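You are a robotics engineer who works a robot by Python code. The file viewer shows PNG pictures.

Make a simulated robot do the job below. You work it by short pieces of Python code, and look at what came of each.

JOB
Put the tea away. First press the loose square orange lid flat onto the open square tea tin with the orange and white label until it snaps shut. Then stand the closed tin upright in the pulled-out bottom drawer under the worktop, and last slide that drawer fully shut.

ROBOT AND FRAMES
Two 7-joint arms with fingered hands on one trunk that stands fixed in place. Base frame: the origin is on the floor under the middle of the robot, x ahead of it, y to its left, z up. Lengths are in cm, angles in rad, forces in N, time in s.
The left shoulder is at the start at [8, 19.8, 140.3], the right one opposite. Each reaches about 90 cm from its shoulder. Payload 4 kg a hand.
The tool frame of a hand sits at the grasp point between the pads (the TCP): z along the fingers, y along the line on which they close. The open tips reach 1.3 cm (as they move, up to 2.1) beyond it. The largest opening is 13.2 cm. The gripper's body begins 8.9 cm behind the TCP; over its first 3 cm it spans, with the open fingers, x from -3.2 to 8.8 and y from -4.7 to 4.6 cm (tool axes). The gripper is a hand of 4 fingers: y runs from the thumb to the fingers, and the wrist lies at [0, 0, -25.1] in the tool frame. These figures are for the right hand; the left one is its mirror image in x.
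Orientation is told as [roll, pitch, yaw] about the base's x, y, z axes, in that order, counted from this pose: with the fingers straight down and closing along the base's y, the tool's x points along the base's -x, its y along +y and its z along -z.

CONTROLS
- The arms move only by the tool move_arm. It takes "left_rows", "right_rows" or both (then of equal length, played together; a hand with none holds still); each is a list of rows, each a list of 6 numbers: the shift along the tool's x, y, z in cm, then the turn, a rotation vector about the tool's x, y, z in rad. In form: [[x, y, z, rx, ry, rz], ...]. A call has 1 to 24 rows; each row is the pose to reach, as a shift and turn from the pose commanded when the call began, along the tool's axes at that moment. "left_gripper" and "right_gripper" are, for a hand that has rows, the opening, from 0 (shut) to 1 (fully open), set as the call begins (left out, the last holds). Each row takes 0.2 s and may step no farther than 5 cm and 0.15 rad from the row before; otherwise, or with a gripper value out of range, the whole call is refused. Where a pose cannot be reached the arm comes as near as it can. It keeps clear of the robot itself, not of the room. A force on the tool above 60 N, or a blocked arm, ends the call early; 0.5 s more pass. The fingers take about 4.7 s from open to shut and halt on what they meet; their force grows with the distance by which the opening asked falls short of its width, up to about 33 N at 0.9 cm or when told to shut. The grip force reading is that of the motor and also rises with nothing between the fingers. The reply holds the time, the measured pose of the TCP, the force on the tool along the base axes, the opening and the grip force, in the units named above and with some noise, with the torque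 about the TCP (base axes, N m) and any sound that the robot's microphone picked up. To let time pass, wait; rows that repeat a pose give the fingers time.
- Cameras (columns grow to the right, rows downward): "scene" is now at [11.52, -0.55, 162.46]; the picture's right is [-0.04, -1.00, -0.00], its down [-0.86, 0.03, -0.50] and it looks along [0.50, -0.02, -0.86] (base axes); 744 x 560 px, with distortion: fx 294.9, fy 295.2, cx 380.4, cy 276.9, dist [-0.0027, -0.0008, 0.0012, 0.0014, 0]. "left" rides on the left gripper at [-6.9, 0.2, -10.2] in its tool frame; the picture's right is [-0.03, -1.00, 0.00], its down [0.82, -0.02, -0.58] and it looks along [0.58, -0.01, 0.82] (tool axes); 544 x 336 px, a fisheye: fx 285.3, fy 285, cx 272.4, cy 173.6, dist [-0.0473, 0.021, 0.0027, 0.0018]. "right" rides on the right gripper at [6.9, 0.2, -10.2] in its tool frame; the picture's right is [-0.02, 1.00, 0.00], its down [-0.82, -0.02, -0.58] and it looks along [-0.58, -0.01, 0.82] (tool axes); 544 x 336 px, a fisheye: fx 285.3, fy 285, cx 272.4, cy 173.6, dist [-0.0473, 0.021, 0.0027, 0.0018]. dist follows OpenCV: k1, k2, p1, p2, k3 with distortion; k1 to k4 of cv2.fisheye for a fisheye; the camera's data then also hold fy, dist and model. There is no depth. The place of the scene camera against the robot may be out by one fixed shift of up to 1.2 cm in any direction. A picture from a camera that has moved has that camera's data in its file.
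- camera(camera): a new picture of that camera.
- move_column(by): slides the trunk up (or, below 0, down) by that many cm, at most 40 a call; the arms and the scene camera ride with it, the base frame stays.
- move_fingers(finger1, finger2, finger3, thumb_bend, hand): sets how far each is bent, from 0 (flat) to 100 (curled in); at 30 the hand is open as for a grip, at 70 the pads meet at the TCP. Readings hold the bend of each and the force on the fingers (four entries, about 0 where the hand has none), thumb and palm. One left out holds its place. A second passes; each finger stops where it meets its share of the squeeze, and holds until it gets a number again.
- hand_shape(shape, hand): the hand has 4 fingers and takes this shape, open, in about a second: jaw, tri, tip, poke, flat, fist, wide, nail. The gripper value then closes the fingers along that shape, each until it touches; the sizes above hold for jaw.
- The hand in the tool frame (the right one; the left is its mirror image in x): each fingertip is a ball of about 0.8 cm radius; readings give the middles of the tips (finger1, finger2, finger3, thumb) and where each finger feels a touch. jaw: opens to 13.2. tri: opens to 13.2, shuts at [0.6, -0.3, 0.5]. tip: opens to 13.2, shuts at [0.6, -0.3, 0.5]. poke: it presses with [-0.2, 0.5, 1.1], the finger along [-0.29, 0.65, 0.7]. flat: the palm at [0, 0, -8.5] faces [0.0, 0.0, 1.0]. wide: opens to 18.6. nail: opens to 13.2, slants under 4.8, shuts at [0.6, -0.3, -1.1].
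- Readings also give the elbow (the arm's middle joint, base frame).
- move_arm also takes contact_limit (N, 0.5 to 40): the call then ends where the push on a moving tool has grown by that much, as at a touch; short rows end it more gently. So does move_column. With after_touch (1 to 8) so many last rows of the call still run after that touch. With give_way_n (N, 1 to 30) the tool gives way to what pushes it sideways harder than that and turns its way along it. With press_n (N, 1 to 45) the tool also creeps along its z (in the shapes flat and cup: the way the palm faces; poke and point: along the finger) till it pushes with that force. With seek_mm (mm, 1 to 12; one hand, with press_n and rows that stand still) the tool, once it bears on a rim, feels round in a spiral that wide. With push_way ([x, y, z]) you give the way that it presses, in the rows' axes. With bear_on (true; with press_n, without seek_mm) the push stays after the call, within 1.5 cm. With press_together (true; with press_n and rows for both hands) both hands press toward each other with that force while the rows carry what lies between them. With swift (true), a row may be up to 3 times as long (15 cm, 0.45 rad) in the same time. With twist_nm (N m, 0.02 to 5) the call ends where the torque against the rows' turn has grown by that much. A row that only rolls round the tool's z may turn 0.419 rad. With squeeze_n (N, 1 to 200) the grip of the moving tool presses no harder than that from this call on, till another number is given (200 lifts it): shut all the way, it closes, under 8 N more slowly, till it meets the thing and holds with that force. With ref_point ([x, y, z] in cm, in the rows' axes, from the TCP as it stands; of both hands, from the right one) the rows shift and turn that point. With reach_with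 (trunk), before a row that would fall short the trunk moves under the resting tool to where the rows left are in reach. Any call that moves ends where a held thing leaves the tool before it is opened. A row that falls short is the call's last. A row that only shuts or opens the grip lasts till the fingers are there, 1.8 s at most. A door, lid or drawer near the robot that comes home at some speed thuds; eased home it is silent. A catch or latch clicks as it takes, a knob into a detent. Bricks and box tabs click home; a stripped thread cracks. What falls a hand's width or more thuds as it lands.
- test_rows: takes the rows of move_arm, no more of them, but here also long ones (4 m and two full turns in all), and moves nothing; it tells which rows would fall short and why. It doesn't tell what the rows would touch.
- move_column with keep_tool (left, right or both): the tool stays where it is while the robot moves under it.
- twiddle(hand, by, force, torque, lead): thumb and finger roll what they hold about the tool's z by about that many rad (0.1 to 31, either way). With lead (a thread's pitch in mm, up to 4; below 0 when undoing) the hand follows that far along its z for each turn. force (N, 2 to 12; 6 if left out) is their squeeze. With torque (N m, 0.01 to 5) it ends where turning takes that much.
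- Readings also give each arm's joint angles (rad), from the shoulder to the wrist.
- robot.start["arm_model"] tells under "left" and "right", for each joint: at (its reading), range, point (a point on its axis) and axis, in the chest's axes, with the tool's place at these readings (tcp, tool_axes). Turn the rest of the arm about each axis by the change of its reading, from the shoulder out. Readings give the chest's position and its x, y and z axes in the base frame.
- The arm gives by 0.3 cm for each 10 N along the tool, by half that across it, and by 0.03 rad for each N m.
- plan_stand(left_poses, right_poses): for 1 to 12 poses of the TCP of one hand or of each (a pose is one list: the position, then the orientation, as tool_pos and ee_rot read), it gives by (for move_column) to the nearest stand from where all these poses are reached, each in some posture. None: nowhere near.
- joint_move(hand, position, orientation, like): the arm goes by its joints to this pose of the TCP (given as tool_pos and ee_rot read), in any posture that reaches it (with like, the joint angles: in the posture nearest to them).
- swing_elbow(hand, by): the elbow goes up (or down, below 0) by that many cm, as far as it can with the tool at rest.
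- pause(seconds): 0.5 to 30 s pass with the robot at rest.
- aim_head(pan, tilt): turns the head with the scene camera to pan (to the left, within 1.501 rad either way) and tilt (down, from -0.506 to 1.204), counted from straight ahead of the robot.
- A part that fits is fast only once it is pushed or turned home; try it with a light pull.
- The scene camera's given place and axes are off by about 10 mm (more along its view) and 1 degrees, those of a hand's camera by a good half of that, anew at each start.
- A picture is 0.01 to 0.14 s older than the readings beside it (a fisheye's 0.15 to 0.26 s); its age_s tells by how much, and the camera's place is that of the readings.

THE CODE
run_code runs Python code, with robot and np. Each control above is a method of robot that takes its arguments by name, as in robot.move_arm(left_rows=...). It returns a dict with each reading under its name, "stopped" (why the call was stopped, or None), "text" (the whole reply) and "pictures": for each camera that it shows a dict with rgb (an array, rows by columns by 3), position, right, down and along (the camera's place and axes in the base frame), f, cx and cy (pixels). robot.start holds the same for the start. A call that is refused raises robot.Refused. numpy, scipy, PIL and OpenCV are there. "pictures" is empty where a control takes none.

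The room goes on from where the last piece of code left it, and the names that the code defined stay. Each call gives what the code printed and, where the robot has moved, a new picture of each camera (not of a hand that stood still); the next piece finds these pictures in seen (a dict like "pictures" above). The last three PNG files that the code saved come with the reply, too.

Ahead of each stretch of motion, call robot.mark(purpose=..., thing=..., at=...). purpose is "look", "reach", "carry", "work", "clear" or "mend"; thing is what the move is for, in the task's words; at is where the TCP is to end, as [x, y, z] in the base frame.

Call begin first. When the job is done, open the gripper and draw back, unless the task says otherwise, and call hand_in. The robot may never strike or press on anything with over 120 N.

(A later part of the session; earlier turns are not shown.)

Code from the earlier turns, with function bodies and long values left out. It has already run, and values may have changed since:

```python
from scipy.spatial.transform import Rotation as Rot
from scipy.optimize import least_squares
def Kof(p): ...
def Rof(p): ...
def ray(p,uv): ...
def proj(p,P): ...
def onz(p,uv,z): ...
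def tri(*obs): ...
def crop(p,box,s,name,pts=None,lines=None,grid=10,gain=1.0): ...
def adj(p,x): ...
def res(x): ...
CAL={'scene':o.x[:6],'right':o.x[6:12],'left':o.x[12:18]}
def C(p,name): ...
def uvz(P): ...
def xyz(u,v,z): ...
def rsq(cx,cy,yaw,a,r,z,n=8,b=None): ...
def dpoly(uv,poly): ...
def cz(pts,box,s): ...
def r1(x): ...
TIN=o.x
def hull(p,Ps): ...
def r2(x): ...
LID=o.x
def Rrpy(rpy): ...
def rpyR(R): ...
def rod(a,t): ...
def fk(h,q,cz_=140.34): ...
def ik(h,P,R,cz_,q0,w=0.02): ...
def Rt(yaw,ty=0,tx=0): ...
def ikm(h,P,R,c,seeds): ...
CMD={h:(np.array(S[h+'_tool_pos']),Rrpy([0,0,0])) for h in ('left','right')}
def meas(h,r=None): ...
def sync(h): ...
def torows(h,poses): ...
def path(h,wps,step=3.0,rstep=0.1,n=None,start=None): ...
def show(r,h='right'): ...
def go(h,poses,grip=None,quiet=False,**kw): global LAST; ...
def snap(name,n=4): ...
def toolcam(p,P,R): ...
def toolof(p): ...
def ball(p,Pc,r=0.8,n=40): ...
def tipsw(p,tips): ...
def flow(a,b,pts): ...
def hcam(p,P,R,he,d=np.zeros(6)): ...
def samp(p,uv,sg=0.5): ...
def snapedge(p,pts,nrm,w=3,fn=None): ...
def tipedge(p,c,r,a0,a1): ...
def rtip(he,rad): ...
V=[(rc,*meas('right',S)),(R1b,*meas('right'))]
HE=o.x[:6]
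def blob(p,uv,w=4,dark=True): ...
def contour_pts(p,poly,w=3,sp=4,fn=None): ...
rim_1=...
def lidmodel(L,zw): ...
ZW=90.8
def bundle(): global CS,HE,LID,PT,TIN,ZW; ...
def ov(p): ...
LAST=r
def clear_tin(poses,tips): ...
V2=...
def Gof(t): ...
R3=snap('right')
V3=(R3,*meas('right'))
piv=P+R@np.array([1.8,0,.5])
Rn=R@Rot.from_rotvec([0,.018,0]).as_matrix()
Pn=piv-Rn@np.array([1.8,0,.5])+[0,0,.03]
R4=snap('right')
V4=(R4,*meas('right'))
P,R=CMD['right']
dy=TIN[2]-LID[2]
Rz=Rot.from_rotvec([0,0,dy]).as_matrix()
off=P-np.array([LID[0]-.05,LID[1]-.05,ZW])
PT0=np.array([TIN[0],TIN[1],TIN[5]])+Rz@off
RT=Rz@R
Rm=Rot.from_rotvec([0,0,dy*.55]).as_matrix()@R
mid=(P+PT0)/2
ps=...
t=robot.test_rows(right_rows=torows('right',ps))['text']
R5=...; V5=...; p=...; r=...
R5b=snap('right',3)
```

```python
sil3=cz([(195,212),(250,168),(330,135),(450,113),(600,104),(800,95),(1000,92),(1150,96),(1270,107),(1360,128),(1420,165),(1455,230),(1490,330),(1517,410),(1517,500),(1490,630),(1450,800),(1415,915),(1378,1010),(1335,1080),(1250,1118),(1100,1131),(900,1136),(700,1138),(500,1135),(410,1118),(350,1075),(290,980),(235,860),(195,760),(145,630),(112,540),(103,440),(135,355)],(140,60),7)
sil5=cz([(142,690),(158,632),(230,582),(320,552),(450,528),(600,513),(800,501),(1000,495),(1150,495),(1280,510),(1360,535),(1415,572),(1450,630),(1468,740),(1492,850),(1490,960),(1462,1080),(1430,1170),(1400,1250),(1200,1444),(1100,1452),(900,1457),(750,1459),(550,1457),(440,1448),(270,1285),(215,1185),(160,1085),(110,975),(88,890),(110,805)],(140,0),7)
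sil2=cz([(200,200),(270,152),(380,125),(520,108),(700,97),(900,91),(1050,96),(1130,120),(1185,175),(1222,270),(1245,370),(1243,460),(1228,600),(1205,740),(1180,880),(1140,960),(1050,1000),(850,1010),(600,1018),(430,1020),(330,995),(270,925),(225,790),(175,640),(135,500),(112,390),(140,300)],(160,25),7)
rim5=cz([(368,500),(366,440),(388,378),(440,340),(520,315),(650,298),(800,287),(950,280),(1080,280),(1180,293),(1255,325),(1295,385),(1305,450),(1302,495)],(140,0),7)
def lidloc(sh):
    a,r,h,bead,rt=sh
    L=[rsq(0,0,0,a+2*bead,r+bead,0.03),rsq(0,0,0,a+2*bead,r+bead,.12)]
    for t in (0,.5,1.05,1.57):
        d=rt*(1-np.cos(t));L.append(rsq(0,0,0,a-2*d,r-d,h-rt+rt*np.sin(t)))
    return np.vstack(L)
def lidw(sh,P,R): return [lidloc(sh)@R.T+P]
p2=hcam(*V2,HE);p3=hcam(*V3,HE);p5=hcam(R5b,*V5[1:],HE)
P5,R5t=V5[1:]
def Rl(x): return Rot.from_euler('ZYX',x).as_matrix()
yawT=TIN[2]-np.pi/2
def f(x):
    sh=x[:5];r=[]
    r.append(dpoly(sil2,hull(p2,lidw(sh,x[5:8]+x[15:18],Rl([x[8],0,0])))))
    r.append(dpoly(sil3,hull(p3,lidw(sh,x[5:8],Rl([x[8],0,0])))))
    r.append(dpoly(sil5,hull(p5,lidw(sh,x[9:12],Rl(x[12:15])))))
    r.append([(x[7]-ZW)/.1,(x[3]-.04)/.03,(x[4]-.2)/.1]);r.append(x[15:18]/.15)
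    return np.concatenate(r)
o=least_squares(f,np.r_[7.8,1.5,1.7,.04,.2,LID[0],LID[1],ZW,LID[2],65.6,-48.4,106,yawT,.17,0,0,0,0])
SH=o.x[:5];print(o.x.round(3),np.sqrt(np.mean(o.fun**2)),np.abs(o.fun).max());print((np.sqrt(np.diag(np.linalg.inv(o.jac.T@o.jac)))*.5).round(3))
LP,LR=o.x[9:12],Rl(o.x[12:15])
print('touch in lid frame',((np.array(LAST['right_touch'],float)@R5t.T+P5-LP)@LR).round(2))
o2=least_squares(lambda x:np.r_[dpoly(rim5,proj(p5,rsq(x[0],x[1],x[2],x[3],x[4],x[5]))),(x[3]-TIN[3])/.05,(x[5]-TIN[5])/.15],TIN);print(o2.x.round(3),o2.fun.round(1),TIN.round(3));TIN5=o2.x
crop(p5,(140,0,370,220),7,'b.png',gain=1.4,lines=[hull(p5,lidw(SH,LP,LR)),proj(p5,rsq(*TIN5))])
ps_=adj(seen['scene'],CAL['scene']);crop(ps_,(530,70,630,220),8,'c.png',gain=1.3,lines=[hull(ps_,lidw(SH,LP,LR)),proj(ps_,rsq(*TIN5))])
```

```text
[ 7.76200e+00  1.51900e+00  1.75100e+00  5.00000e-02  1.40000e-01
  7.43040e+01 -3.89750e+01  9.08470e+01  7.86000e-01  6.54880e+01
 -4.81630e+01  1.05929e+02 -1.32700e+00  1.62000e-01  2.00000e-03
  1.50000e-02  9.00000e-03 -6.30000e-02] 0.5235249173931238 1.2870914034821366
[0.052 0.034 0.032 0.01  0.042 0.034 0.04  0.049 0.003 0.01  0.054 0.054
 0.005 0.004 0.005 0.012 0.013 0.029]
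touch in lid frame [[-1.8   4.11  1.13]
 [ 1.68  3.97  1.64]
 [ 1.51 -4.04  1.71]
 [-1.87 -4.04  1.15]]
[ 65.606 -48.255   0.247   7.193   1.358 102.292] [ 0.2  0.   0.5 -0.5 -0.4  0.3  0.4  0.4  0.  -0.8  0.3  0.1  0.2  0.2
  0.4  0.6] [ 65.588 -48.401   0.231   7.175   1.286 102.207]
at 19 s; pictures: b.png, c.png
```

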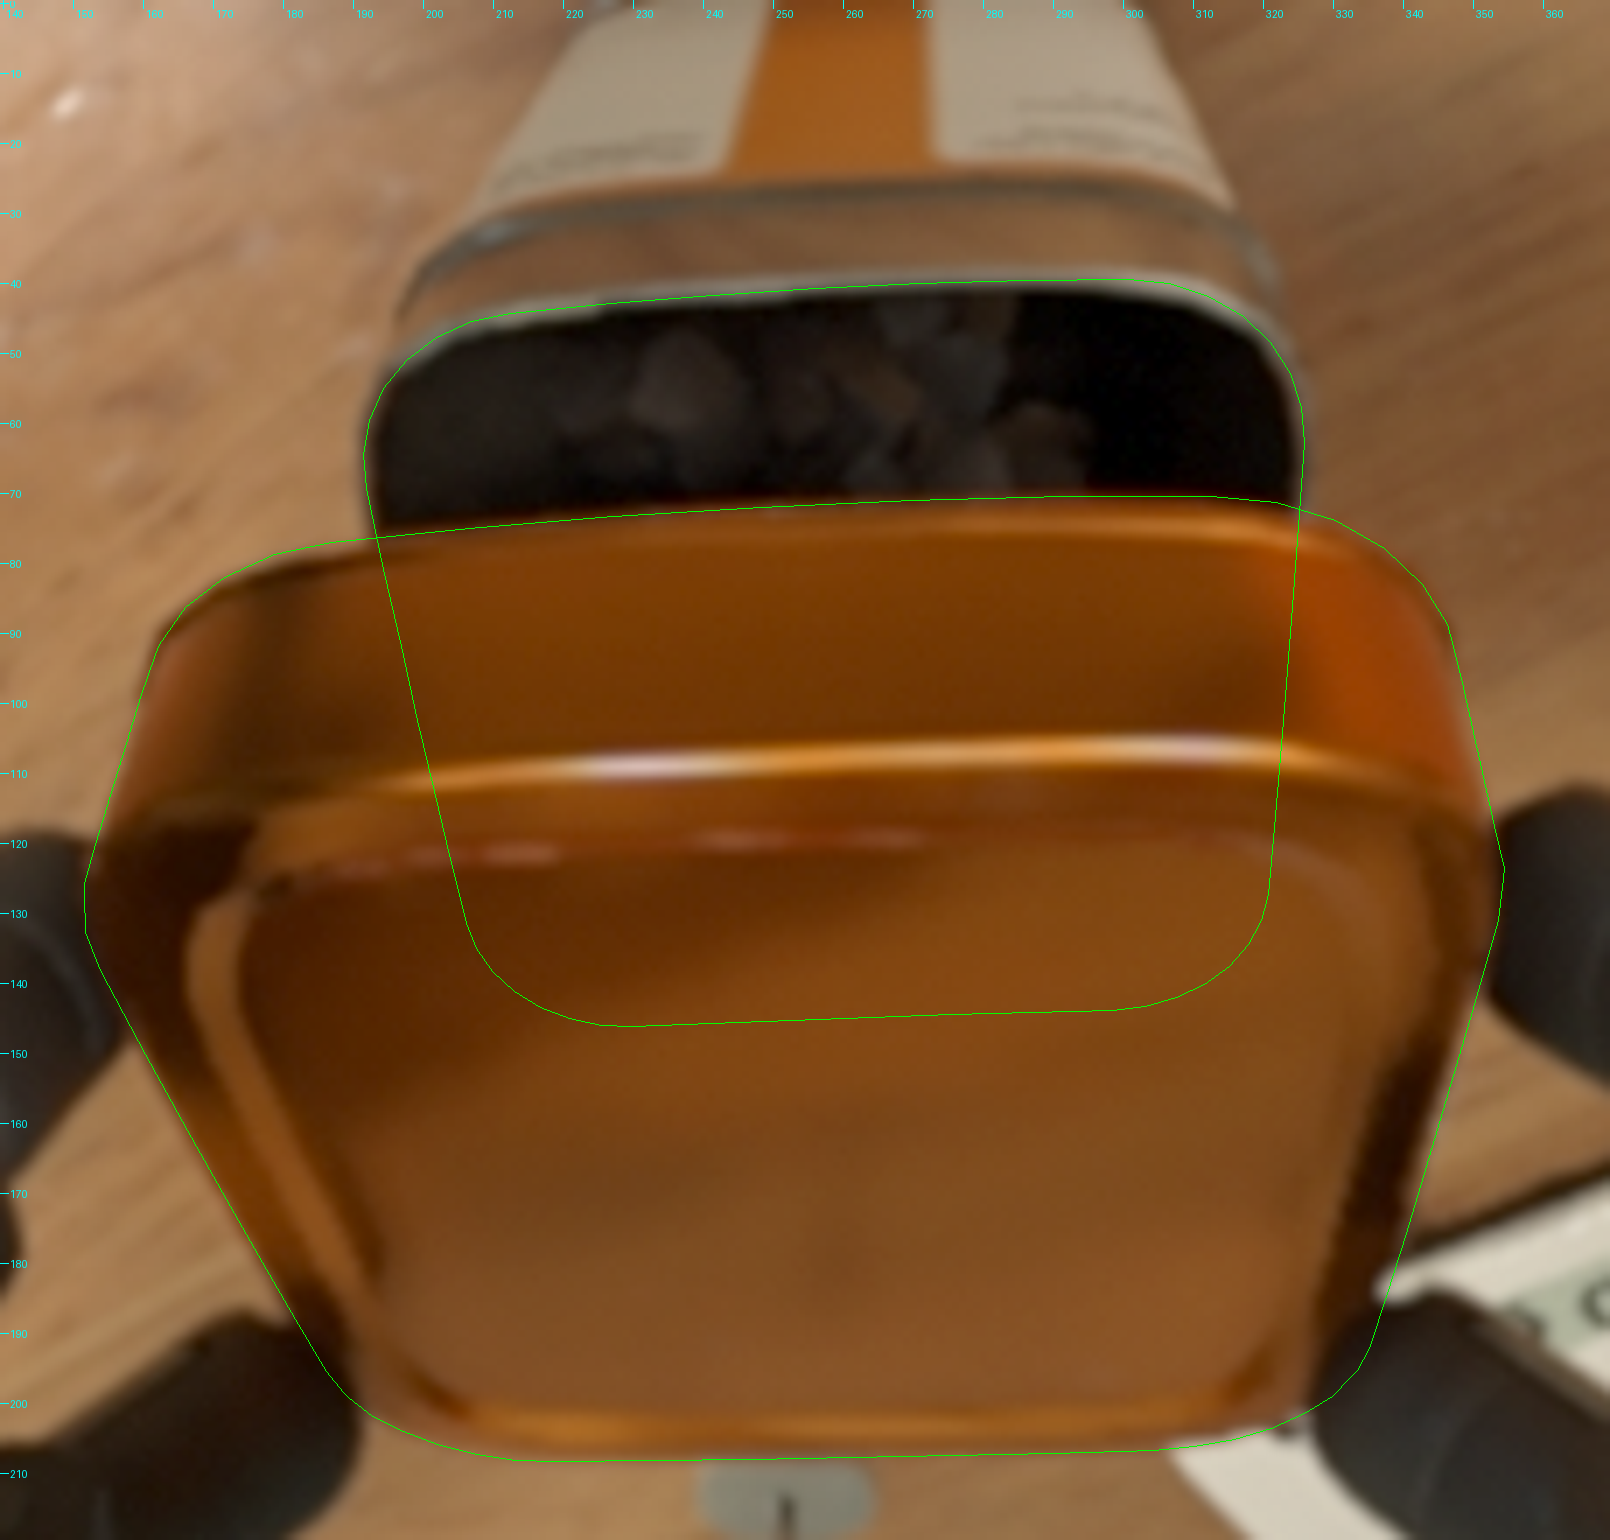

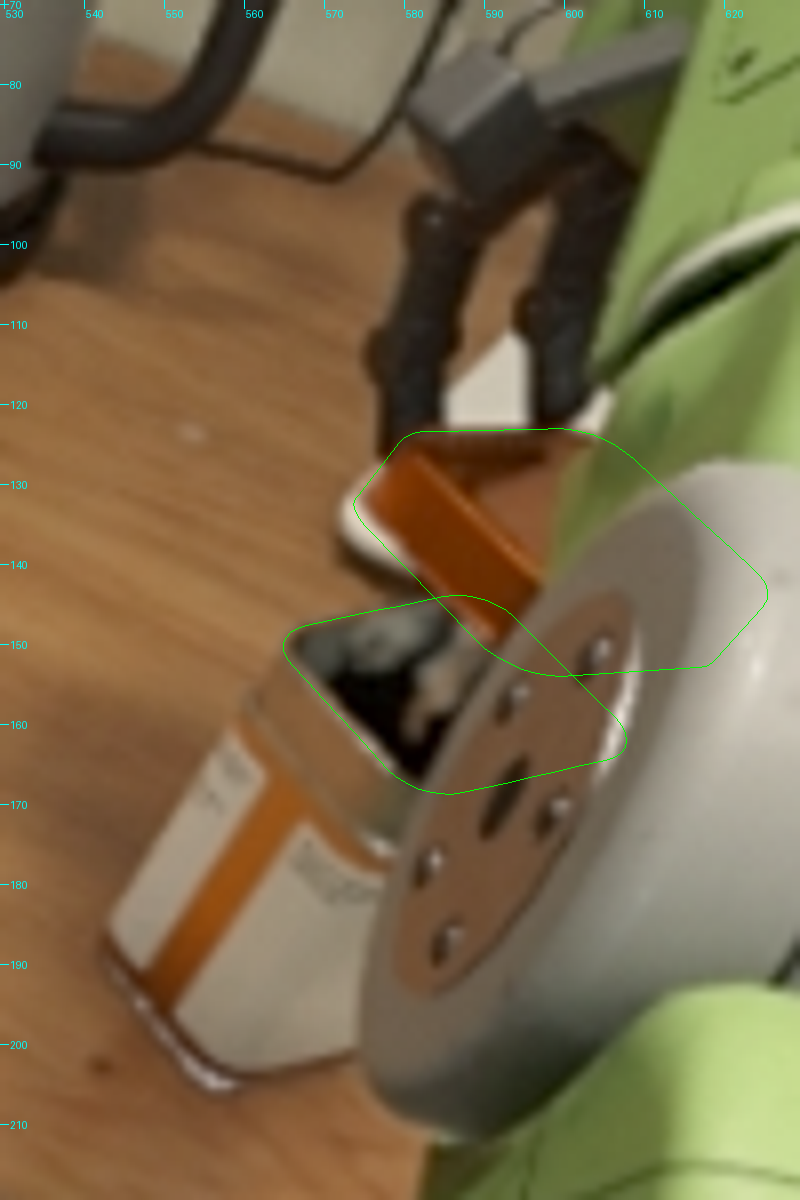

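```python
def lidmove(LP,LR,tp,tR,Pm,Rm):
    # rigid motion taking the lid to its aim, expressed in the tool, applied to the commanded pose
    D=tR@LR.T;Pn=tp+D@(Pm-LP);Rn=D@Rm
    P,R=CMD['right'];return P+R@Rm.T@(Pn-Pm),R@Rm.T@Rn
tgt=lidmove(LP,LR,np.array([TIN5[0],TIN5[1]-.03,TIN5[5]+.7]),Rl([.242-np.pi/2,0,0]),P5,R5t)
r=go('right',path('right',[tgt],n=5))
R6=snap('right');V6=(R6,*meas('right'));p6=hcam(*V6,HE)
print(flow(R5b,R6,[(200,203),(315,203),(235,109),(310,106),(185,200),(332,200)]).round(2))
LP6=V6[1]+V6[2]@R5t.T@(LP-P5);LR6=V6[2]@R5t.T@LR
crop(p6,(140,0,370,220),7,'a.png',gain=1.4,lines=[hull(p6,lidw(SH,LP6,LR6)),proj(p6,rsq(*TIN5))])
crop(p6,(140,0,370,220),7,'b.png',gain=1.4)
```

```text
t 20.8 stopped: None
   right_tool_pos: [65.72, -47.99, 105.23]
   right_ee_rot: [-0.004, -0.385, -1.338]
   right_ft_force: [-0.7, -0.3, 0.1]
   right_moment: [0.03, 0.06, 0.01]
   right_grip_width: 7.14
   right_gripper_force: 15.0
   right_shape: jaw
   right_bend: [48.0, 51.0, 50.0, 47.0]
   right_finger forces: [14.3, 11.3, 10.9, 0.0, 14.0, 0.0]
   right_fingertips: [[1.84, 4.49, 0.54], [-1.82, 3.89, 0.51], [-1.78, -4.08, 0.47], [1.95, -4.7, 0.48]]
   right_touch: [[1.8, 4.03, 0.53], [-1.59, 3.92, 1.33], [-1.52, -4.07, 1.34], [1.85, -4.18, 0.48]]
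   right_joint angles: [0.33, 0.925, 0.576, 0.627, 1.868, 2.429, 1.501]
   right_elbow: [37.02, -29.79, 115.73]
   right joints allow a turn about the tool's z of: [1.571, -4.712]
   trunk travel left (down, up): [-64.5, 19.5]
   chest position: [0.6, -0.22, 123.55]
err [ 0.09 -0.08  0.01] [0.001 0.005 0.002]
[[  -0.38   -1.15]
 [  36.07   21.45]
 [  75.57  -83.22]
 [-101.68 -128.19]
 [  -0.16   -0.91]
 [  -0.64   -2.56]]
at 21 s; pictures: scene, right, a.png, b.png
```

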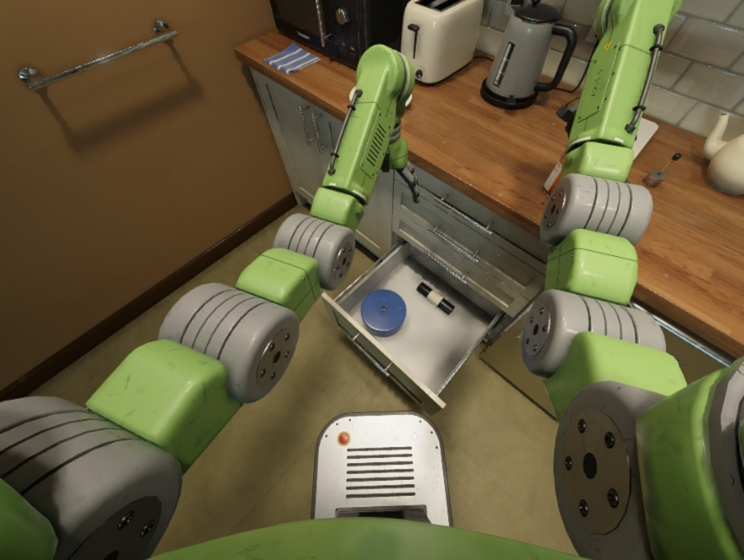

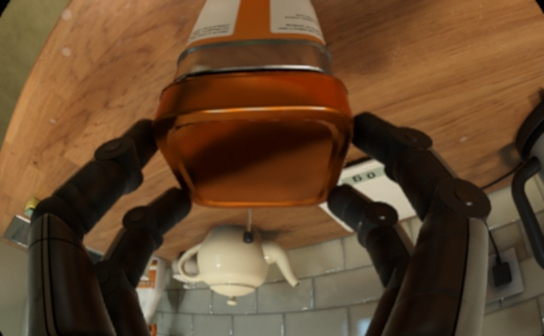

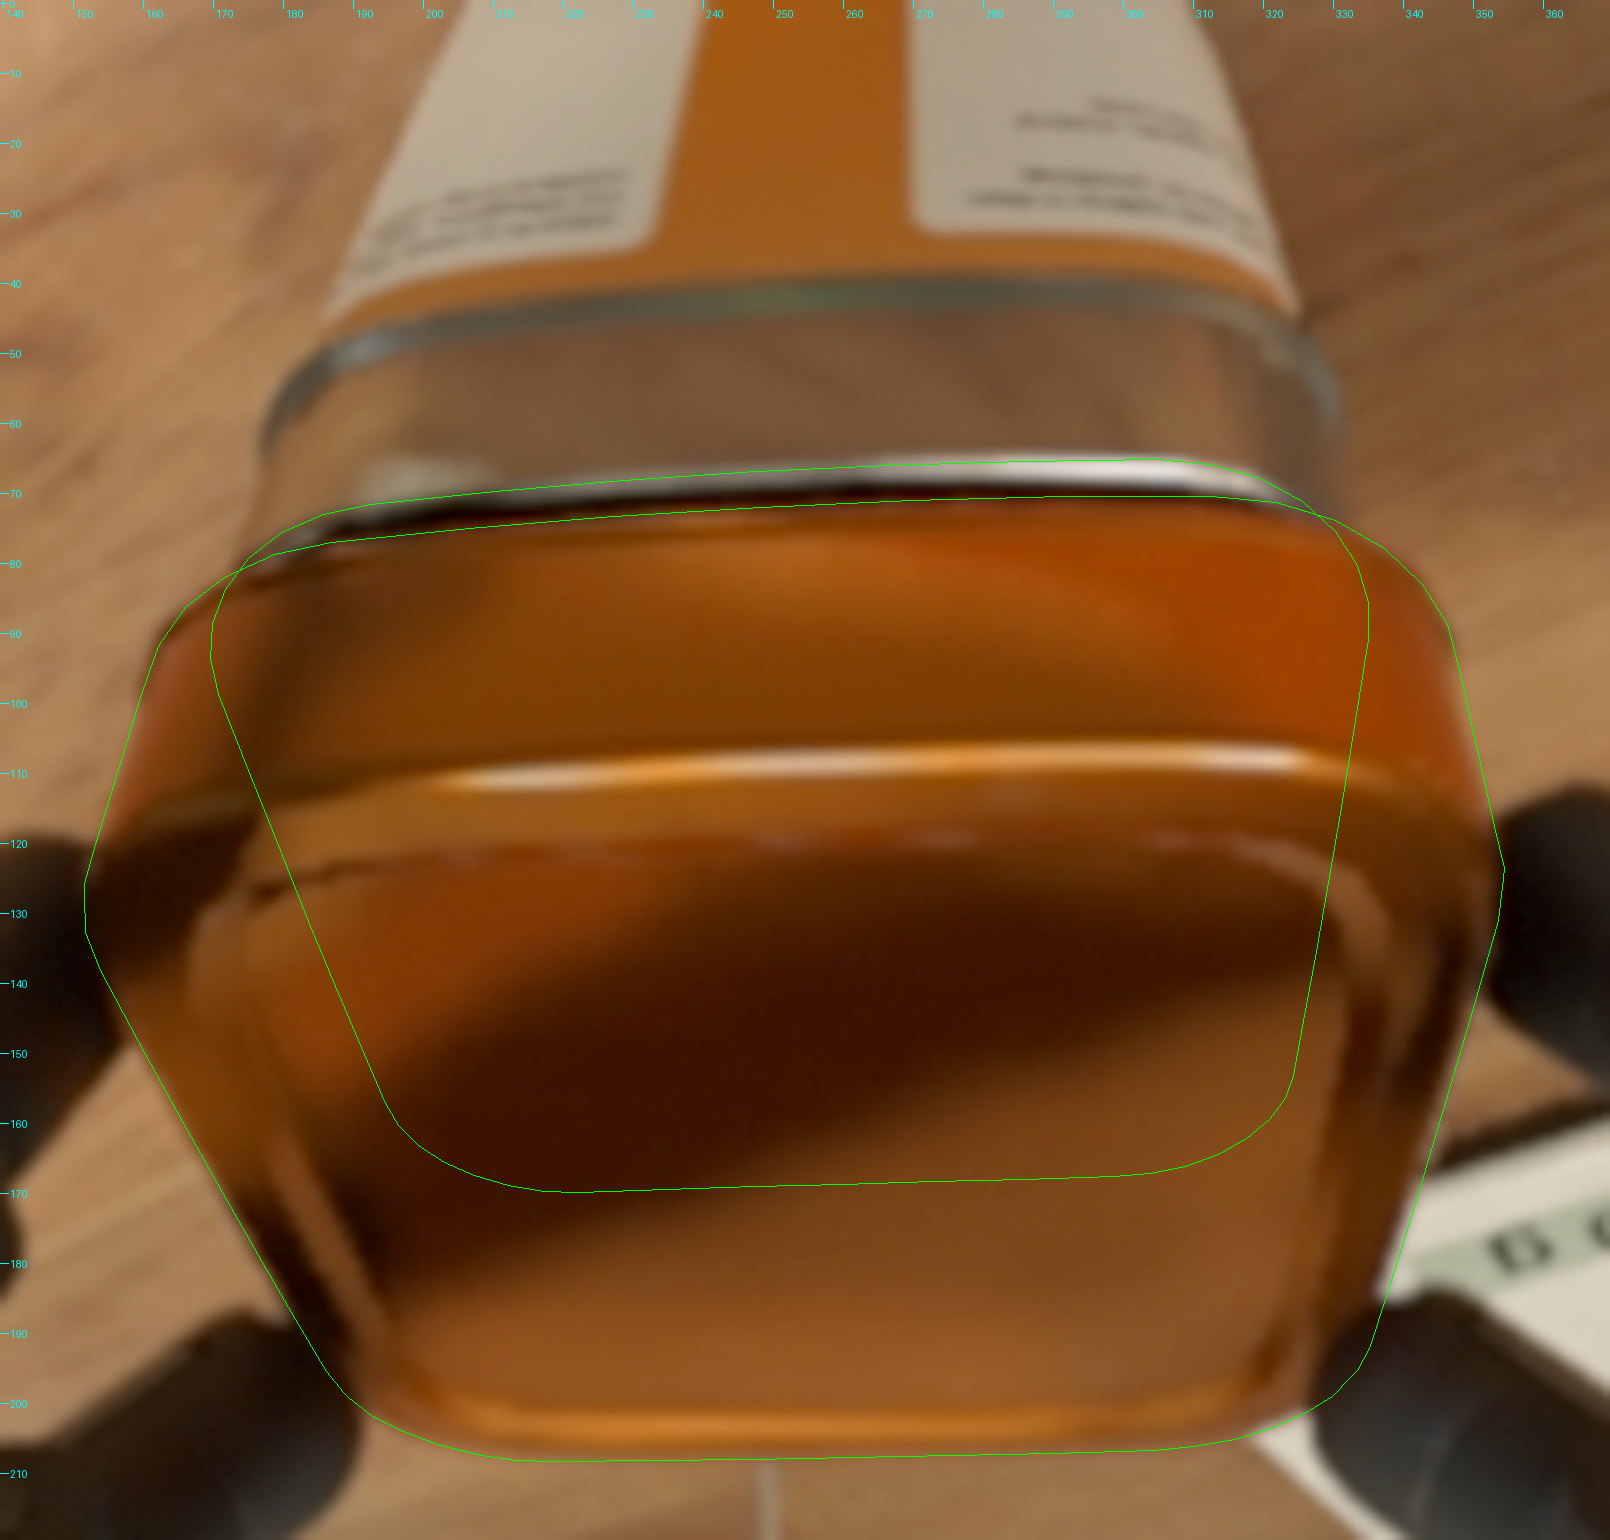

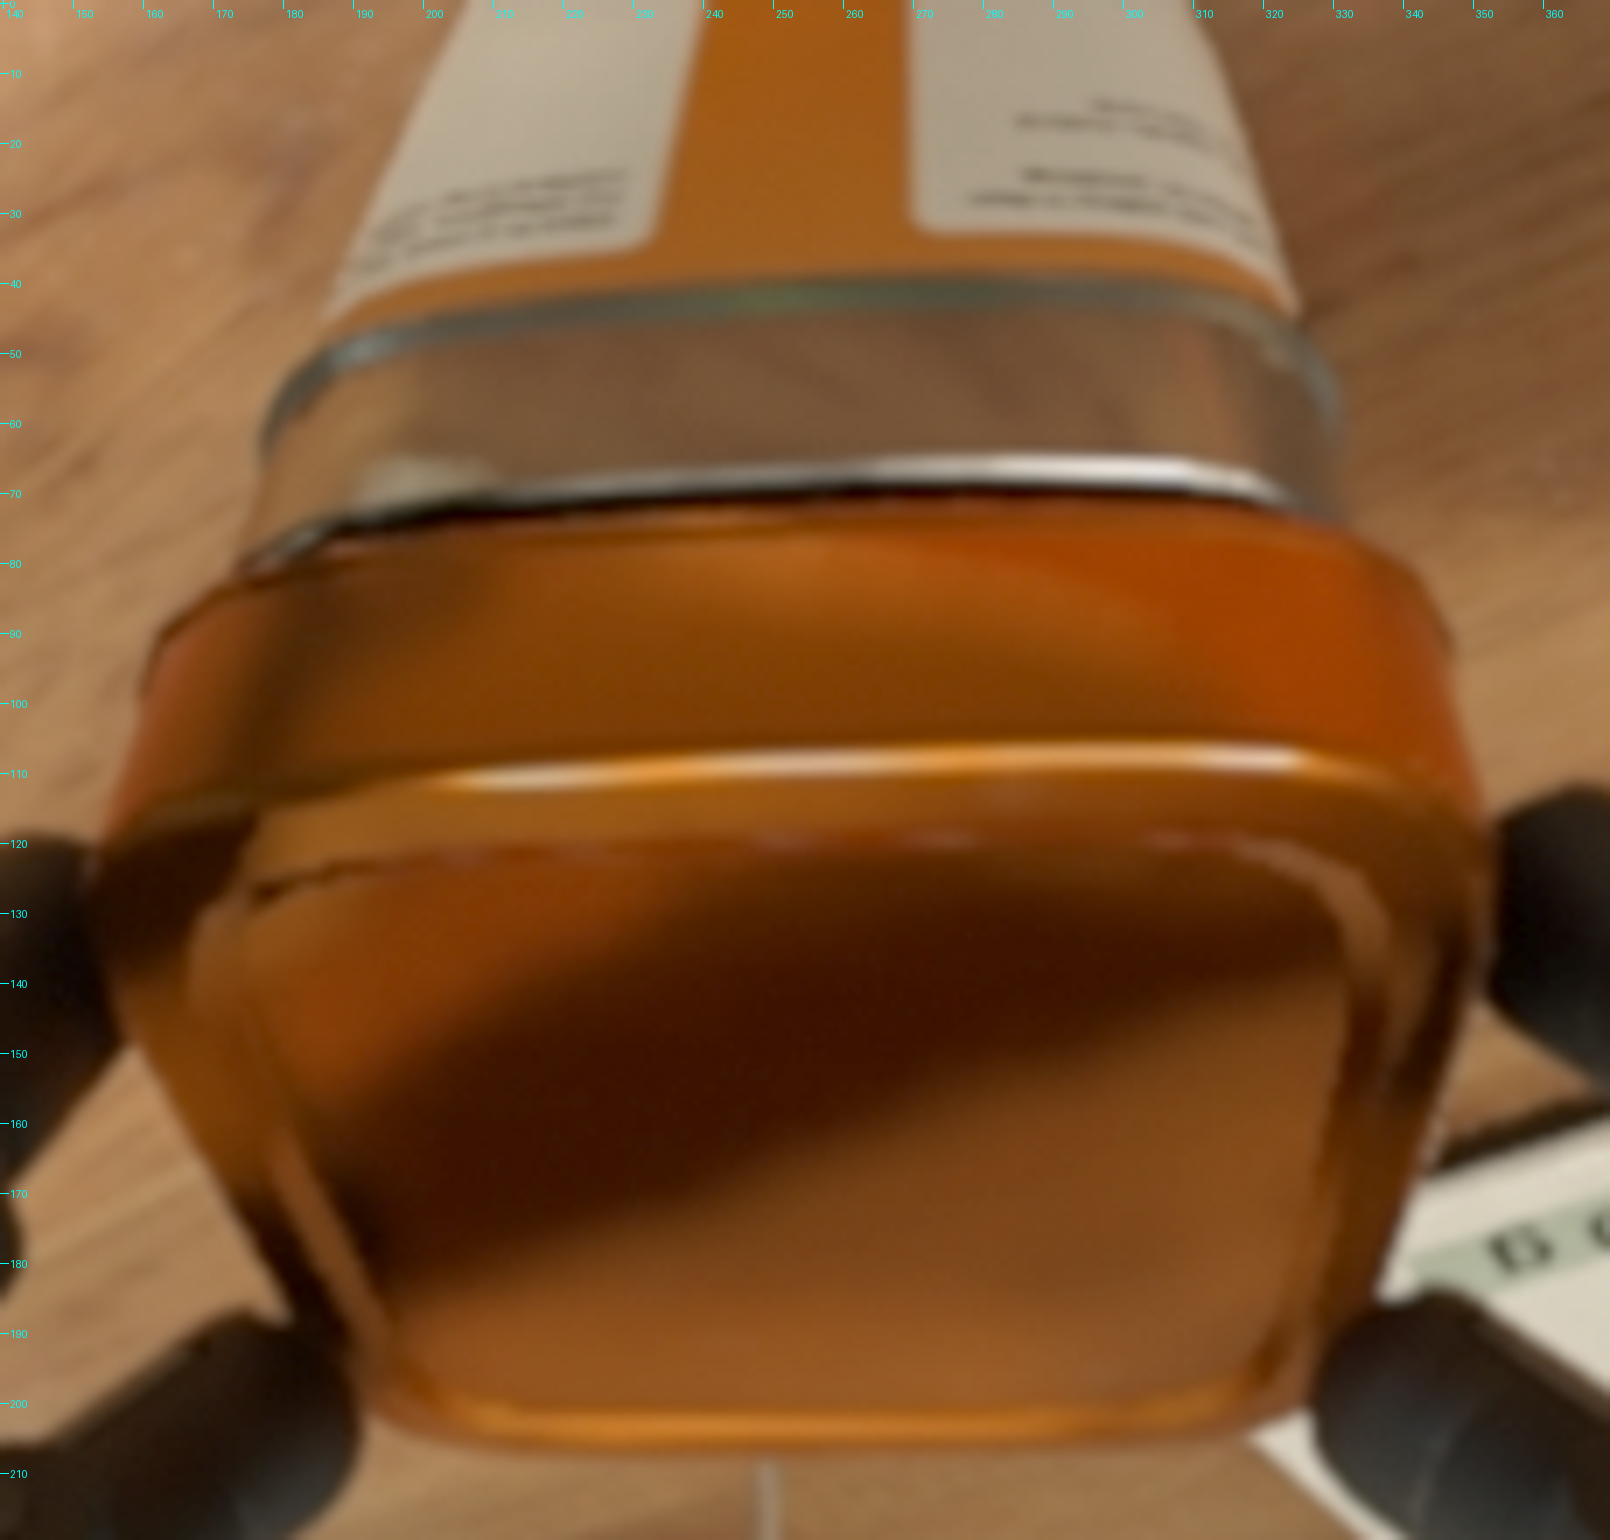

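```python
rim6=cz([(262,565),(320,528),(400,503),(520,490),(650,480),(800,472),(950,467),(1080,466),(1180,470),(1250,484),(1300,510)],(140,0),7)
o2=least_squares(lambda x:np.r_[dpoly(rim6,proj(p6,rsq(x[0],x[1],x[2],TIN5[3],TIN5[4],x[3]))),(x[3]-TIN5[5])/.1],TIN5[[0,1,2,5]]);print(o2.x.round(3),o2.fun.round(1),'lid',LP6.round(3),Rot.from_matrix(LR6).as_euler('ZYX')+[np.pi/2,0,0])
d=np.r_[o2.x[:2]-LP6[:2],0];print(d);assert np.linalg.norm(d)<.25
P,R=CMD['right'];PH,RH=P+d,R
robot.mark(purpose='carry',thing='square orange lid',at=[float(v) for v in PH-[0,0,2.2]])
ps=[(PH-[0,0,z],R) for z in np.arange(.2,2.41,.2)]
r=go('right',ps,contact_limit=5)
R7=snap('right');V7=(R7,*meas('right'));p7=hcam(*V7,HE)
LP7=V7[1]+V7[2]@R5t.T@(LP-P5);LR7=V7[2]@R5t.T@LR;print(LP7)
crop(p7,(140,0,370,220),6,'a.png',gain=1.4,lines=[hull(p7,lidw(SH,LP7,LR7)),proj(p7,rsq(*TIN5))])
```

```text
[ 65.669 -48.322   0.236 102.233] [-0.4 -0.7  0.   0.3  0.4  0.4  0.5  0.4 -0.1 -0.3 -0.7 -0.6] lid [ 65.704 -48.326 102.931] [ 2.44266702e-01  7.97978285e-04 -2.19957792e-04]
[-0.03460273  0.00433123  0.        ]
t 22.8 stopped: stopped in row 7 (right hand): the force on the tool changed by as much as was asked; the commanded pose now lies on the row's line, as far along as the tool got
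   right_tool_pos: [65.79, -48.1, 104.55]
   right_ee_rot: [-0.004, -0.395, -1.336]
   right_ft_force: [-0.1, -1.3, 1.0]
   right_moment: [-0.07, 0.01, 0.02]
   right_grip_width: 7.14
   right_gripper_force: 14.8
   right_shape: jaw
   right_bend: [48.0, 51.0, 50.0, 47.0]
   right_finger forces: [14.7, 15.5, 11.8, 0.0, 13.9, 0.1]
   right_fingertips: [[1.84, 4.49, 0.54], [-1.82, 3.89, 0.51], [-1.78, -4.08, 0.47], [1.95, -4.7, 0.48]]
   right_touch: [[1.78, 3.96, 0.52], [-1.42, 3.96, 1.25], [-1.46, -4.1, 1.31], [1.71, -4.2, 0.52]]
   right_joint angles: [0.326, 0.906, 0.569, 0.649, 1.871, 2.412, 1.515]
   right_elbow: [36.87, -29.69, 115.23]
   right joints allow a turn about the tool's z of: [1.571, -4.712]
   trunk travel left (down, up): [-64.5, 19.5]
   chest position: [0.58, -0.21, 123.55]
   stopped in row 7 (right hand): the force on the tool changed by as much as was asked; the commanded pose now lies on the row's line, as far along as the tool got
err [ 0.19 -0.19  1.73] [-0.009  0.003  0.004]
[ 65.78005172 -48.45846045 102.25468868]
at 23 s; pictures: scene, right, a.png
```

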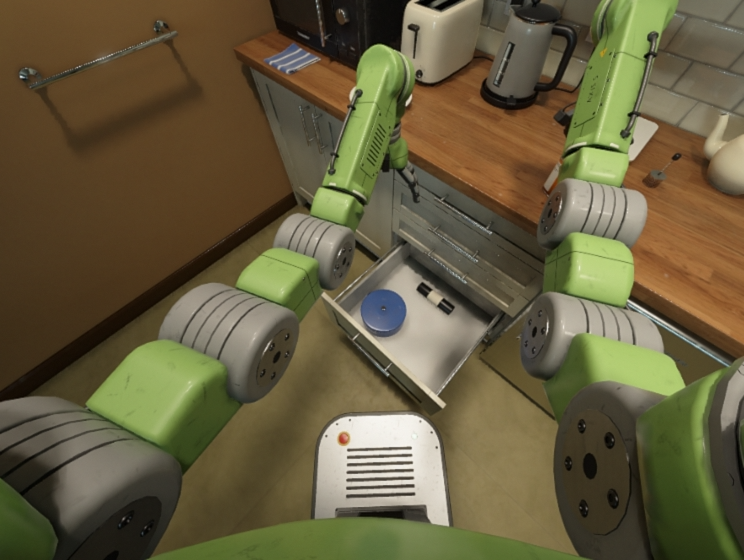

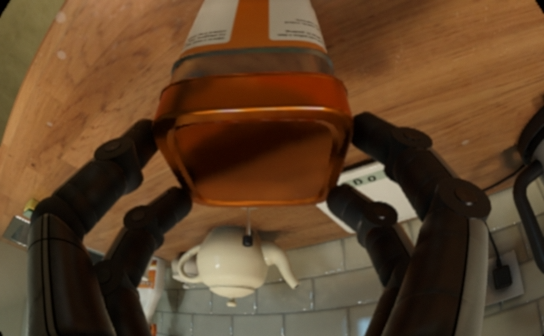

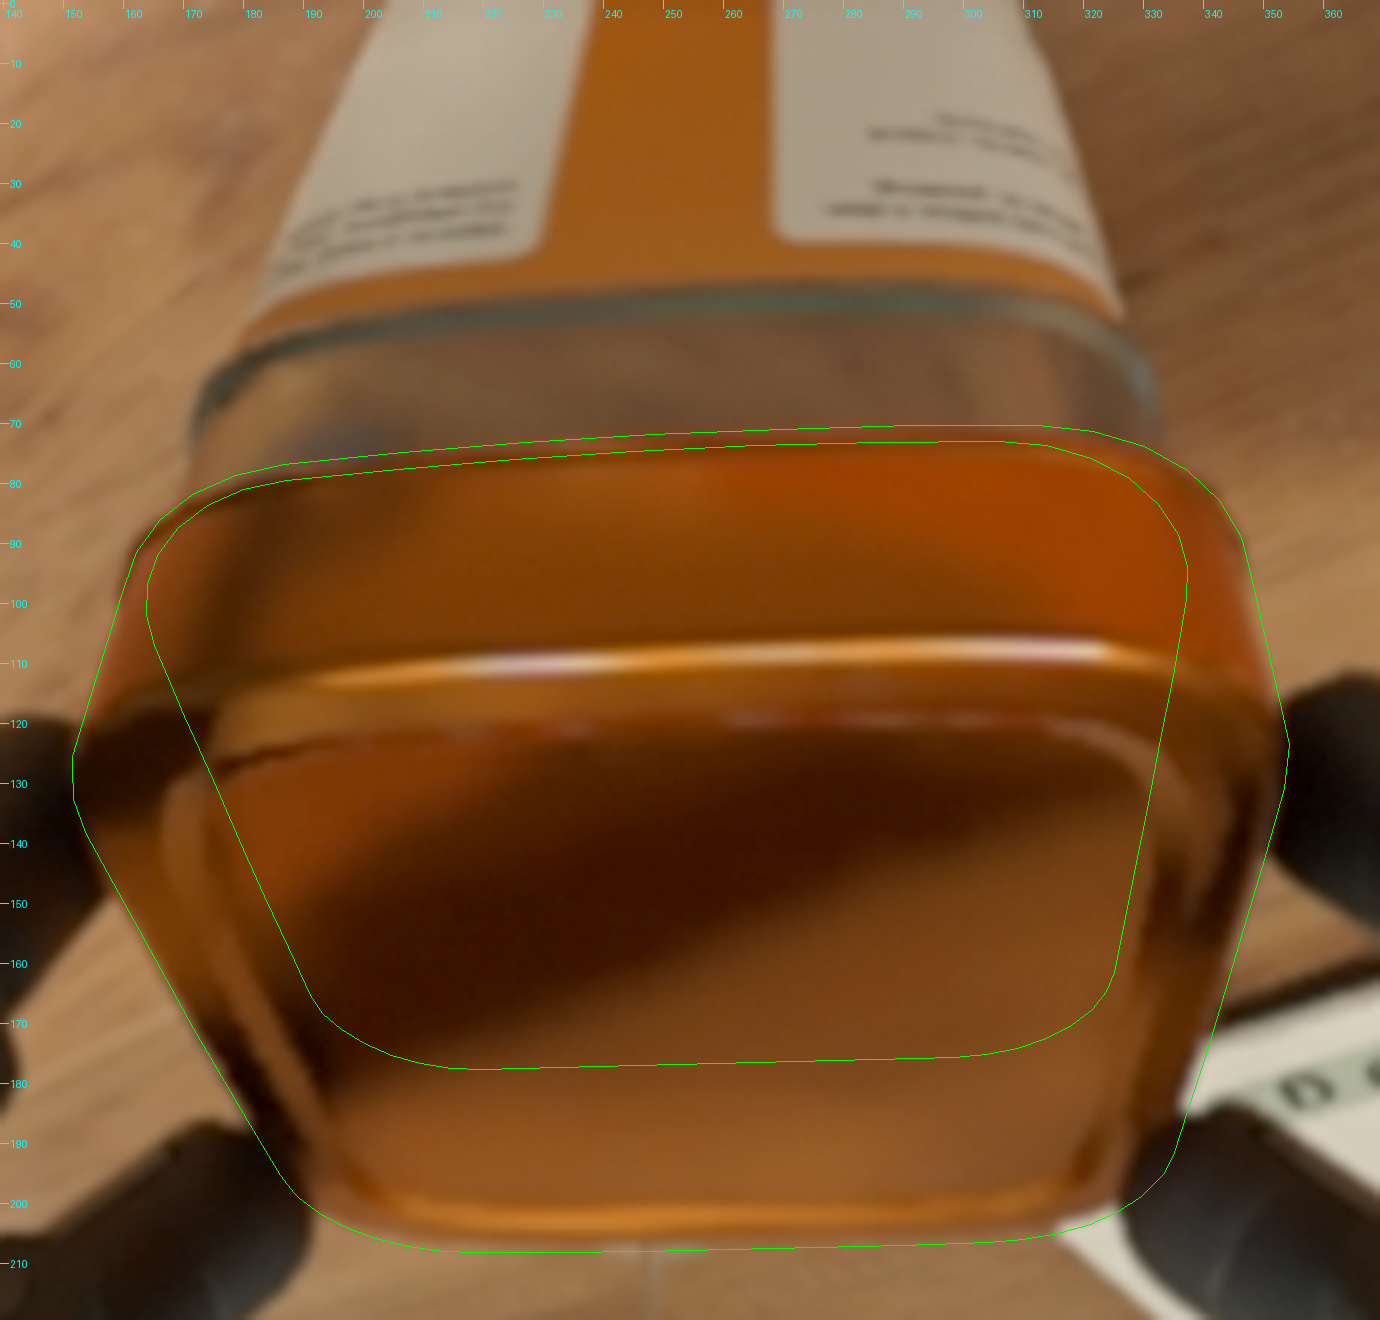

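```python
bead={'1':cz([(112,745),(150,660),(215,545),(280,440),(320,410),(365,402),(430,412),(520,450),(650,508),(780,570),(840,608),(862,635)],(195,30),7)+[-.4,0],
'5':cz([(408,300),(435,265),(490,233),(580,214),(700,203),(850,192),(1000,187),(1120,189),(1200,208),(1255,250),(1272,280)],(140,0),7),
'6':cz([(268,440),(295,392),(360,350),(450,325),(600,307),(780,296),(950,291),(1100,295),(1200,308),(1280,345),(1325,395)],(140,0),7),
'7':cz([(195,430),(220,382),(280,345),(370,324),(500,312),(650,303),(800,298),(950,298),(1040,308),(1100,335),(1140,378)],(140,0),6)}
strp={'1':[(272.9,89.3),(293.6,99.3)],'5':[(242.6,24.3),(273,22.3)],'6':[(232.3,34.7),(269.8,32.9)],'7':[(229.2,42),(268.3,39.8)]}
rims={'1':rim_1,'5':rim5,'6':rim6}
VV={'1':V[1],'5':(R5b,*V5[1:]),'6':V6,'7':V7}
def tinfit():
    ks=list(VV)
    def f(x):
        T=x[:6];r=[]
        for i,k in enumerate(ks):
            d=x[15+6*i:21+6*i];p=hcam(*VV[k],HE,d)
            if k in rims: r.append(dpoly(rims[k],proj(p,rsq(*T)))/.6)
            if k in bead: r.append(dpoly(bead[k],proj(p,rsq(*T[:3],x[6],x[7],T[5]-x[8])))/.7)
            r.append(((proj(p,x[9:15].reshape(2,3))-strp[k])/.4).ravel())
            r.append(d/[.1,.1,.1,.003,.003,.003])
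        r.append([(T[3]-7.19)/.03]);return np.concatenate(r)
    X=[tri(*[(hcam(*VV[k],HE),strp[k][j]) for k in ks])[0] for j in (0,1)]
    o=least_squares(f,np.r_[TIN5,7.5,1.5,1.8,np.ravel(X),np.zeros(6*len(ks))],loss='soft_l1')
    print(o.x[:15].round(3),np.sqrt(np.mean(o.fun**2)));D=o.x[15:].reshape(-1,6);print(D.round(3))
    return o.x[:15],dict(zip(ks,D))
TF,DD=tinfit()
LPt=R5t.T@(LP-P5);LRt=R5t.T@LR
for k in '567':
    p=hcam(*VV[k],HE,DD[k]);Rtin=Rl([TF[2]-np.pi/2,0,0])
    print(k,'lid vs rim (fwd,right,up)',(Rtin.T@(p['P']+p['R']@LPt-[TF[0],TF[1],TF[5]])).round(2),Rot.from_matrix(Rtin.T@p['R']@LRt).as_euler('ZYX').round(3))
crop(p,(140,0,370,220),7,'a.png',gain=1.4,lines=[proj(p,rsq(*TF[:3],TF[6],TF[7],TF[5]-TF[8]))])
```

```text
[ 65.615 -48.404   0.239   7.192   1.388 102.274   7.491   1.483   1.783
  63.858 -45.121  99.397  65.565 -44.577  99.635] 0.5554577381458264
[[-0.004  0.058 -0.043  0.001  0.001  0.   ]
 [ 0.019 -0.163 -0.046 -0.001 -0.001 -0.001]
 [-0.014 -0.012  0.138  0.    -0.     0.   ]
 [-0.001  0.054  0.001  0.001  0.001  0.001]]
5 lid vs rim (fwd,right,up) [-0.1  -0.08  3.61] [0.004 0.16  0.002]
6 lid vs rim (fwd,right,up) [-0.05  0.09  0.8 ] [0.006 0.001 0.   ]
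7 lid vs rim (fwd,right,up) [ 0.04  0.16 -0.02] [ 0.008 -0.009 -0.001]
at 23 s; pictures: a.png
```

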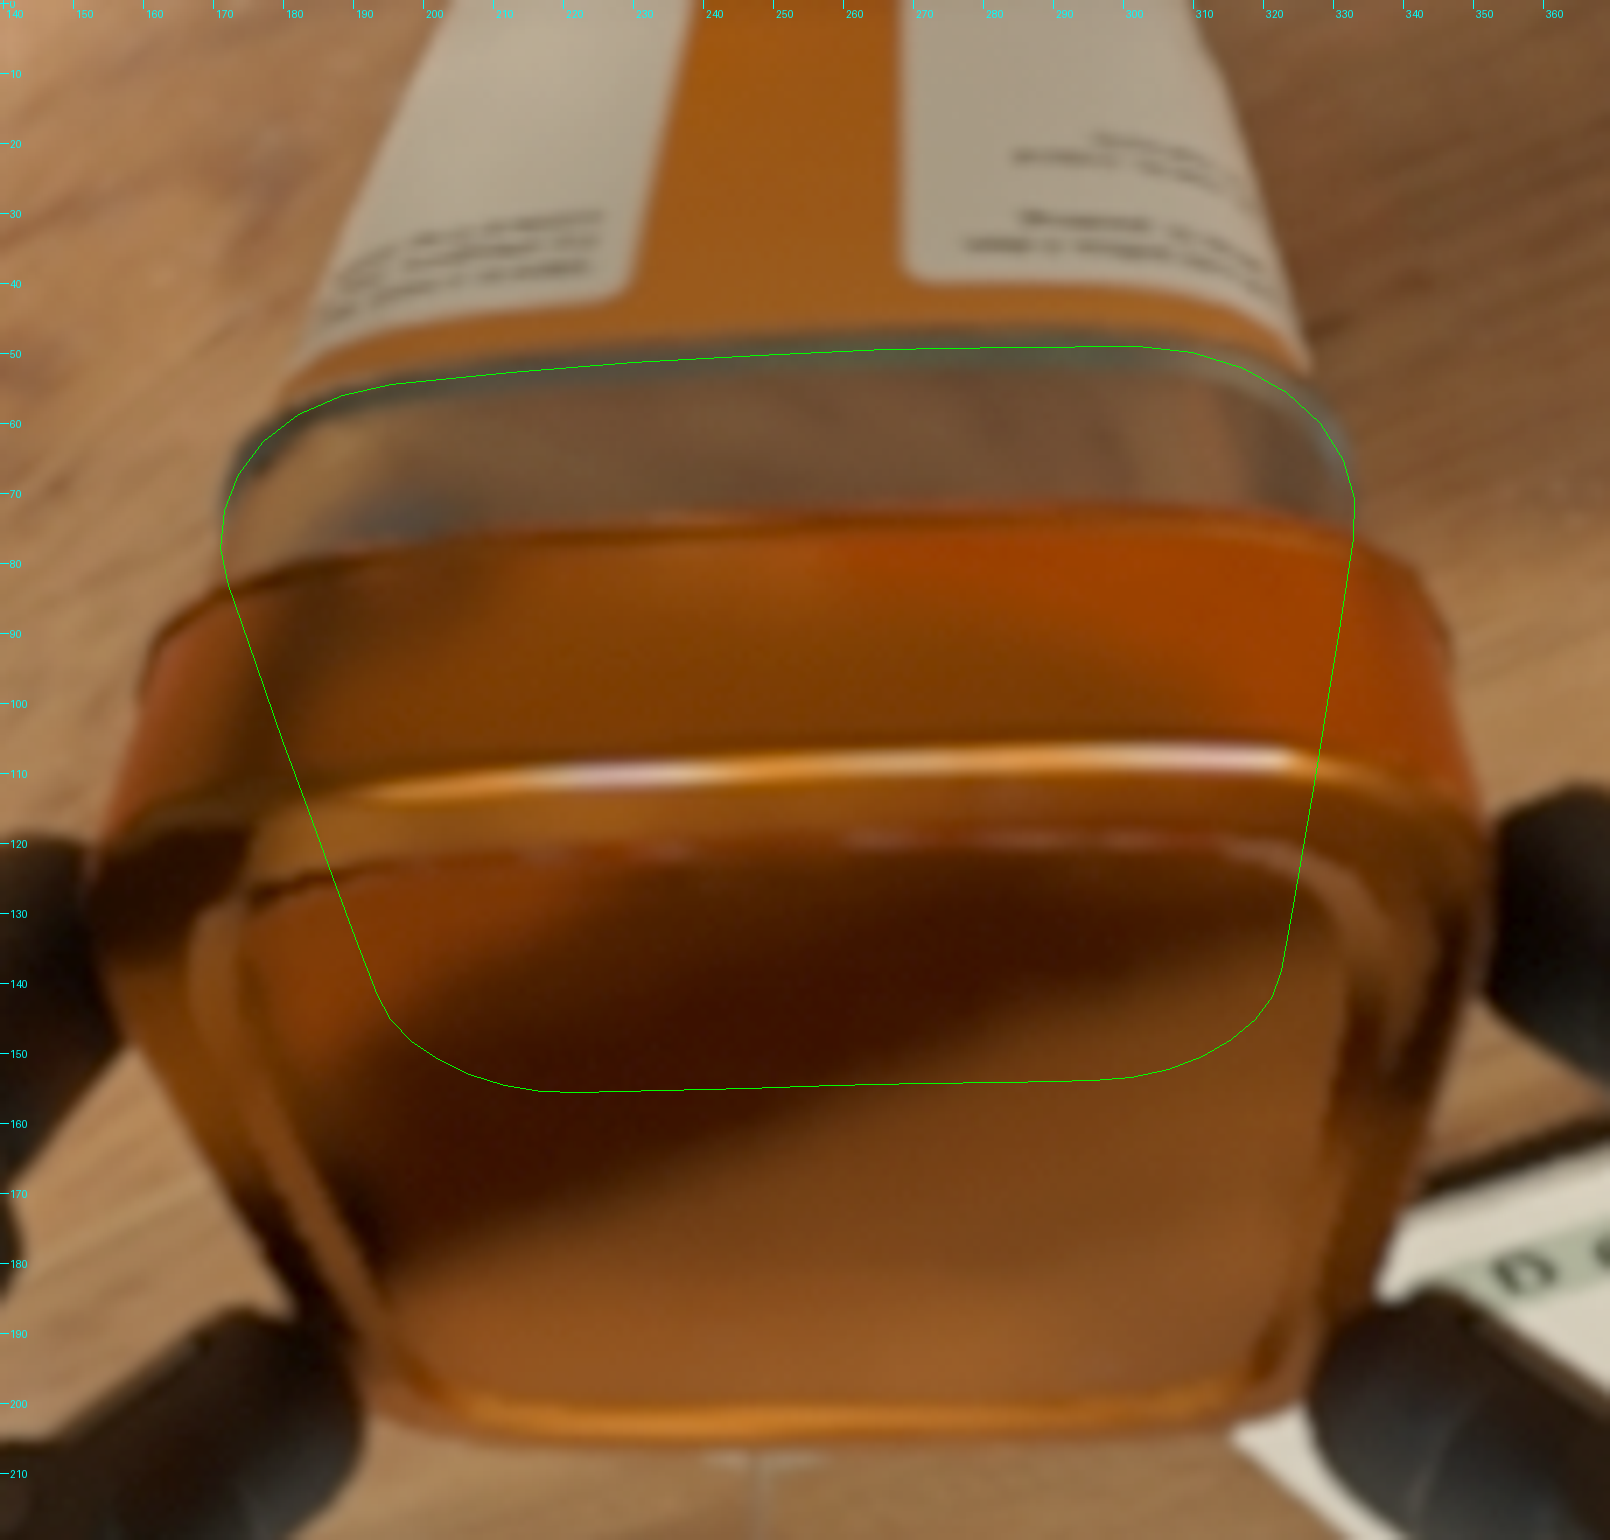

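```python
P,R=CMD['right'];d=Rtin@np.array([-.09,-.14,0])
ps=[(P+.4*d+[0,0,.15],R),(P+d+[0,0,.15],R)]+[(P+d-[0,0,z],R) for z in (0,.15,.3,.5,.7,.9,1.1,1.3,1.5,1.7)]
r=go('right',ps,contact_limit=5)
def look_lid(name='a.png'):
    Rk=snap('right');Vk=(Rk,*meas('right'));p=hcam(*Vk,HE)
    L=Vk[1]+Vk[2]@LPt;print('lid at',L.round(2))
    crop(p,(140,0,370,220),7,name,gain=1.4,lines=[hull(p,lidw(SH,L,Vk[2]@LRt))]);return Vk
V8=look_lid()
```

```text
t 24.7 stopped: stopped in row 7 (right hand): the force on the tool changed by as much as was asked; the commanded pose now lies on the row's line, as far along as the tool got
   right_tool_pos: [65.46, -47.98, 104.47]
   right_ee_rot: [-0.002, -0.395, -1.336]
   right_ft_force: [0.6, 0.0, 1.7]
   right_moment: [-0.05, -0.02, 0.01]
   right_grip_width: 7.14
   right_gripper_force: 15.0
   right_shape: jaw
   right_bend: [48.0, 51.0, 50.0, 47.0]
   right_finger forces: [14.8, 16.5, 12.0, 0.1, 13.9, 0.0]
   right_fingertips: [[1.84, 4.49, 0.54], [-1.82, 3.89, 0.51], [-1.78, -4.08, 0.47], [1.95, -4.7, 0.48]]
   right_touch: [[1.8, 4.01, 0.57], [-1.31, 3.99, 1.38], [-1.44, -4.11, 1.23], [1.82, -4.19, 0.51]]
   right_joint angles: [0.326, 0.892, 0.581, 0.656, 1.864, 2.421, 1.504]
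   right_elbow: [36.57, -29.9, 114.7]
   right joints allow a turn about the tool's z of: [1.571, -4.712]
   trunk travel left (down, up): [-64.5, 19.5]
   chest position: [0.56, -0.2, 123.55]
   stopped in row 7 (right hand): the force on the tool changed by as much as was asked; the commanded pose now lies on the row's line, as far along as the tool got
err [-0.17  0.07  1.62] [ 0.    -0.002  0.001]
lid at [ 65.45 -48.34 102.17]
at 25 s; pictures: scene, a.png
```

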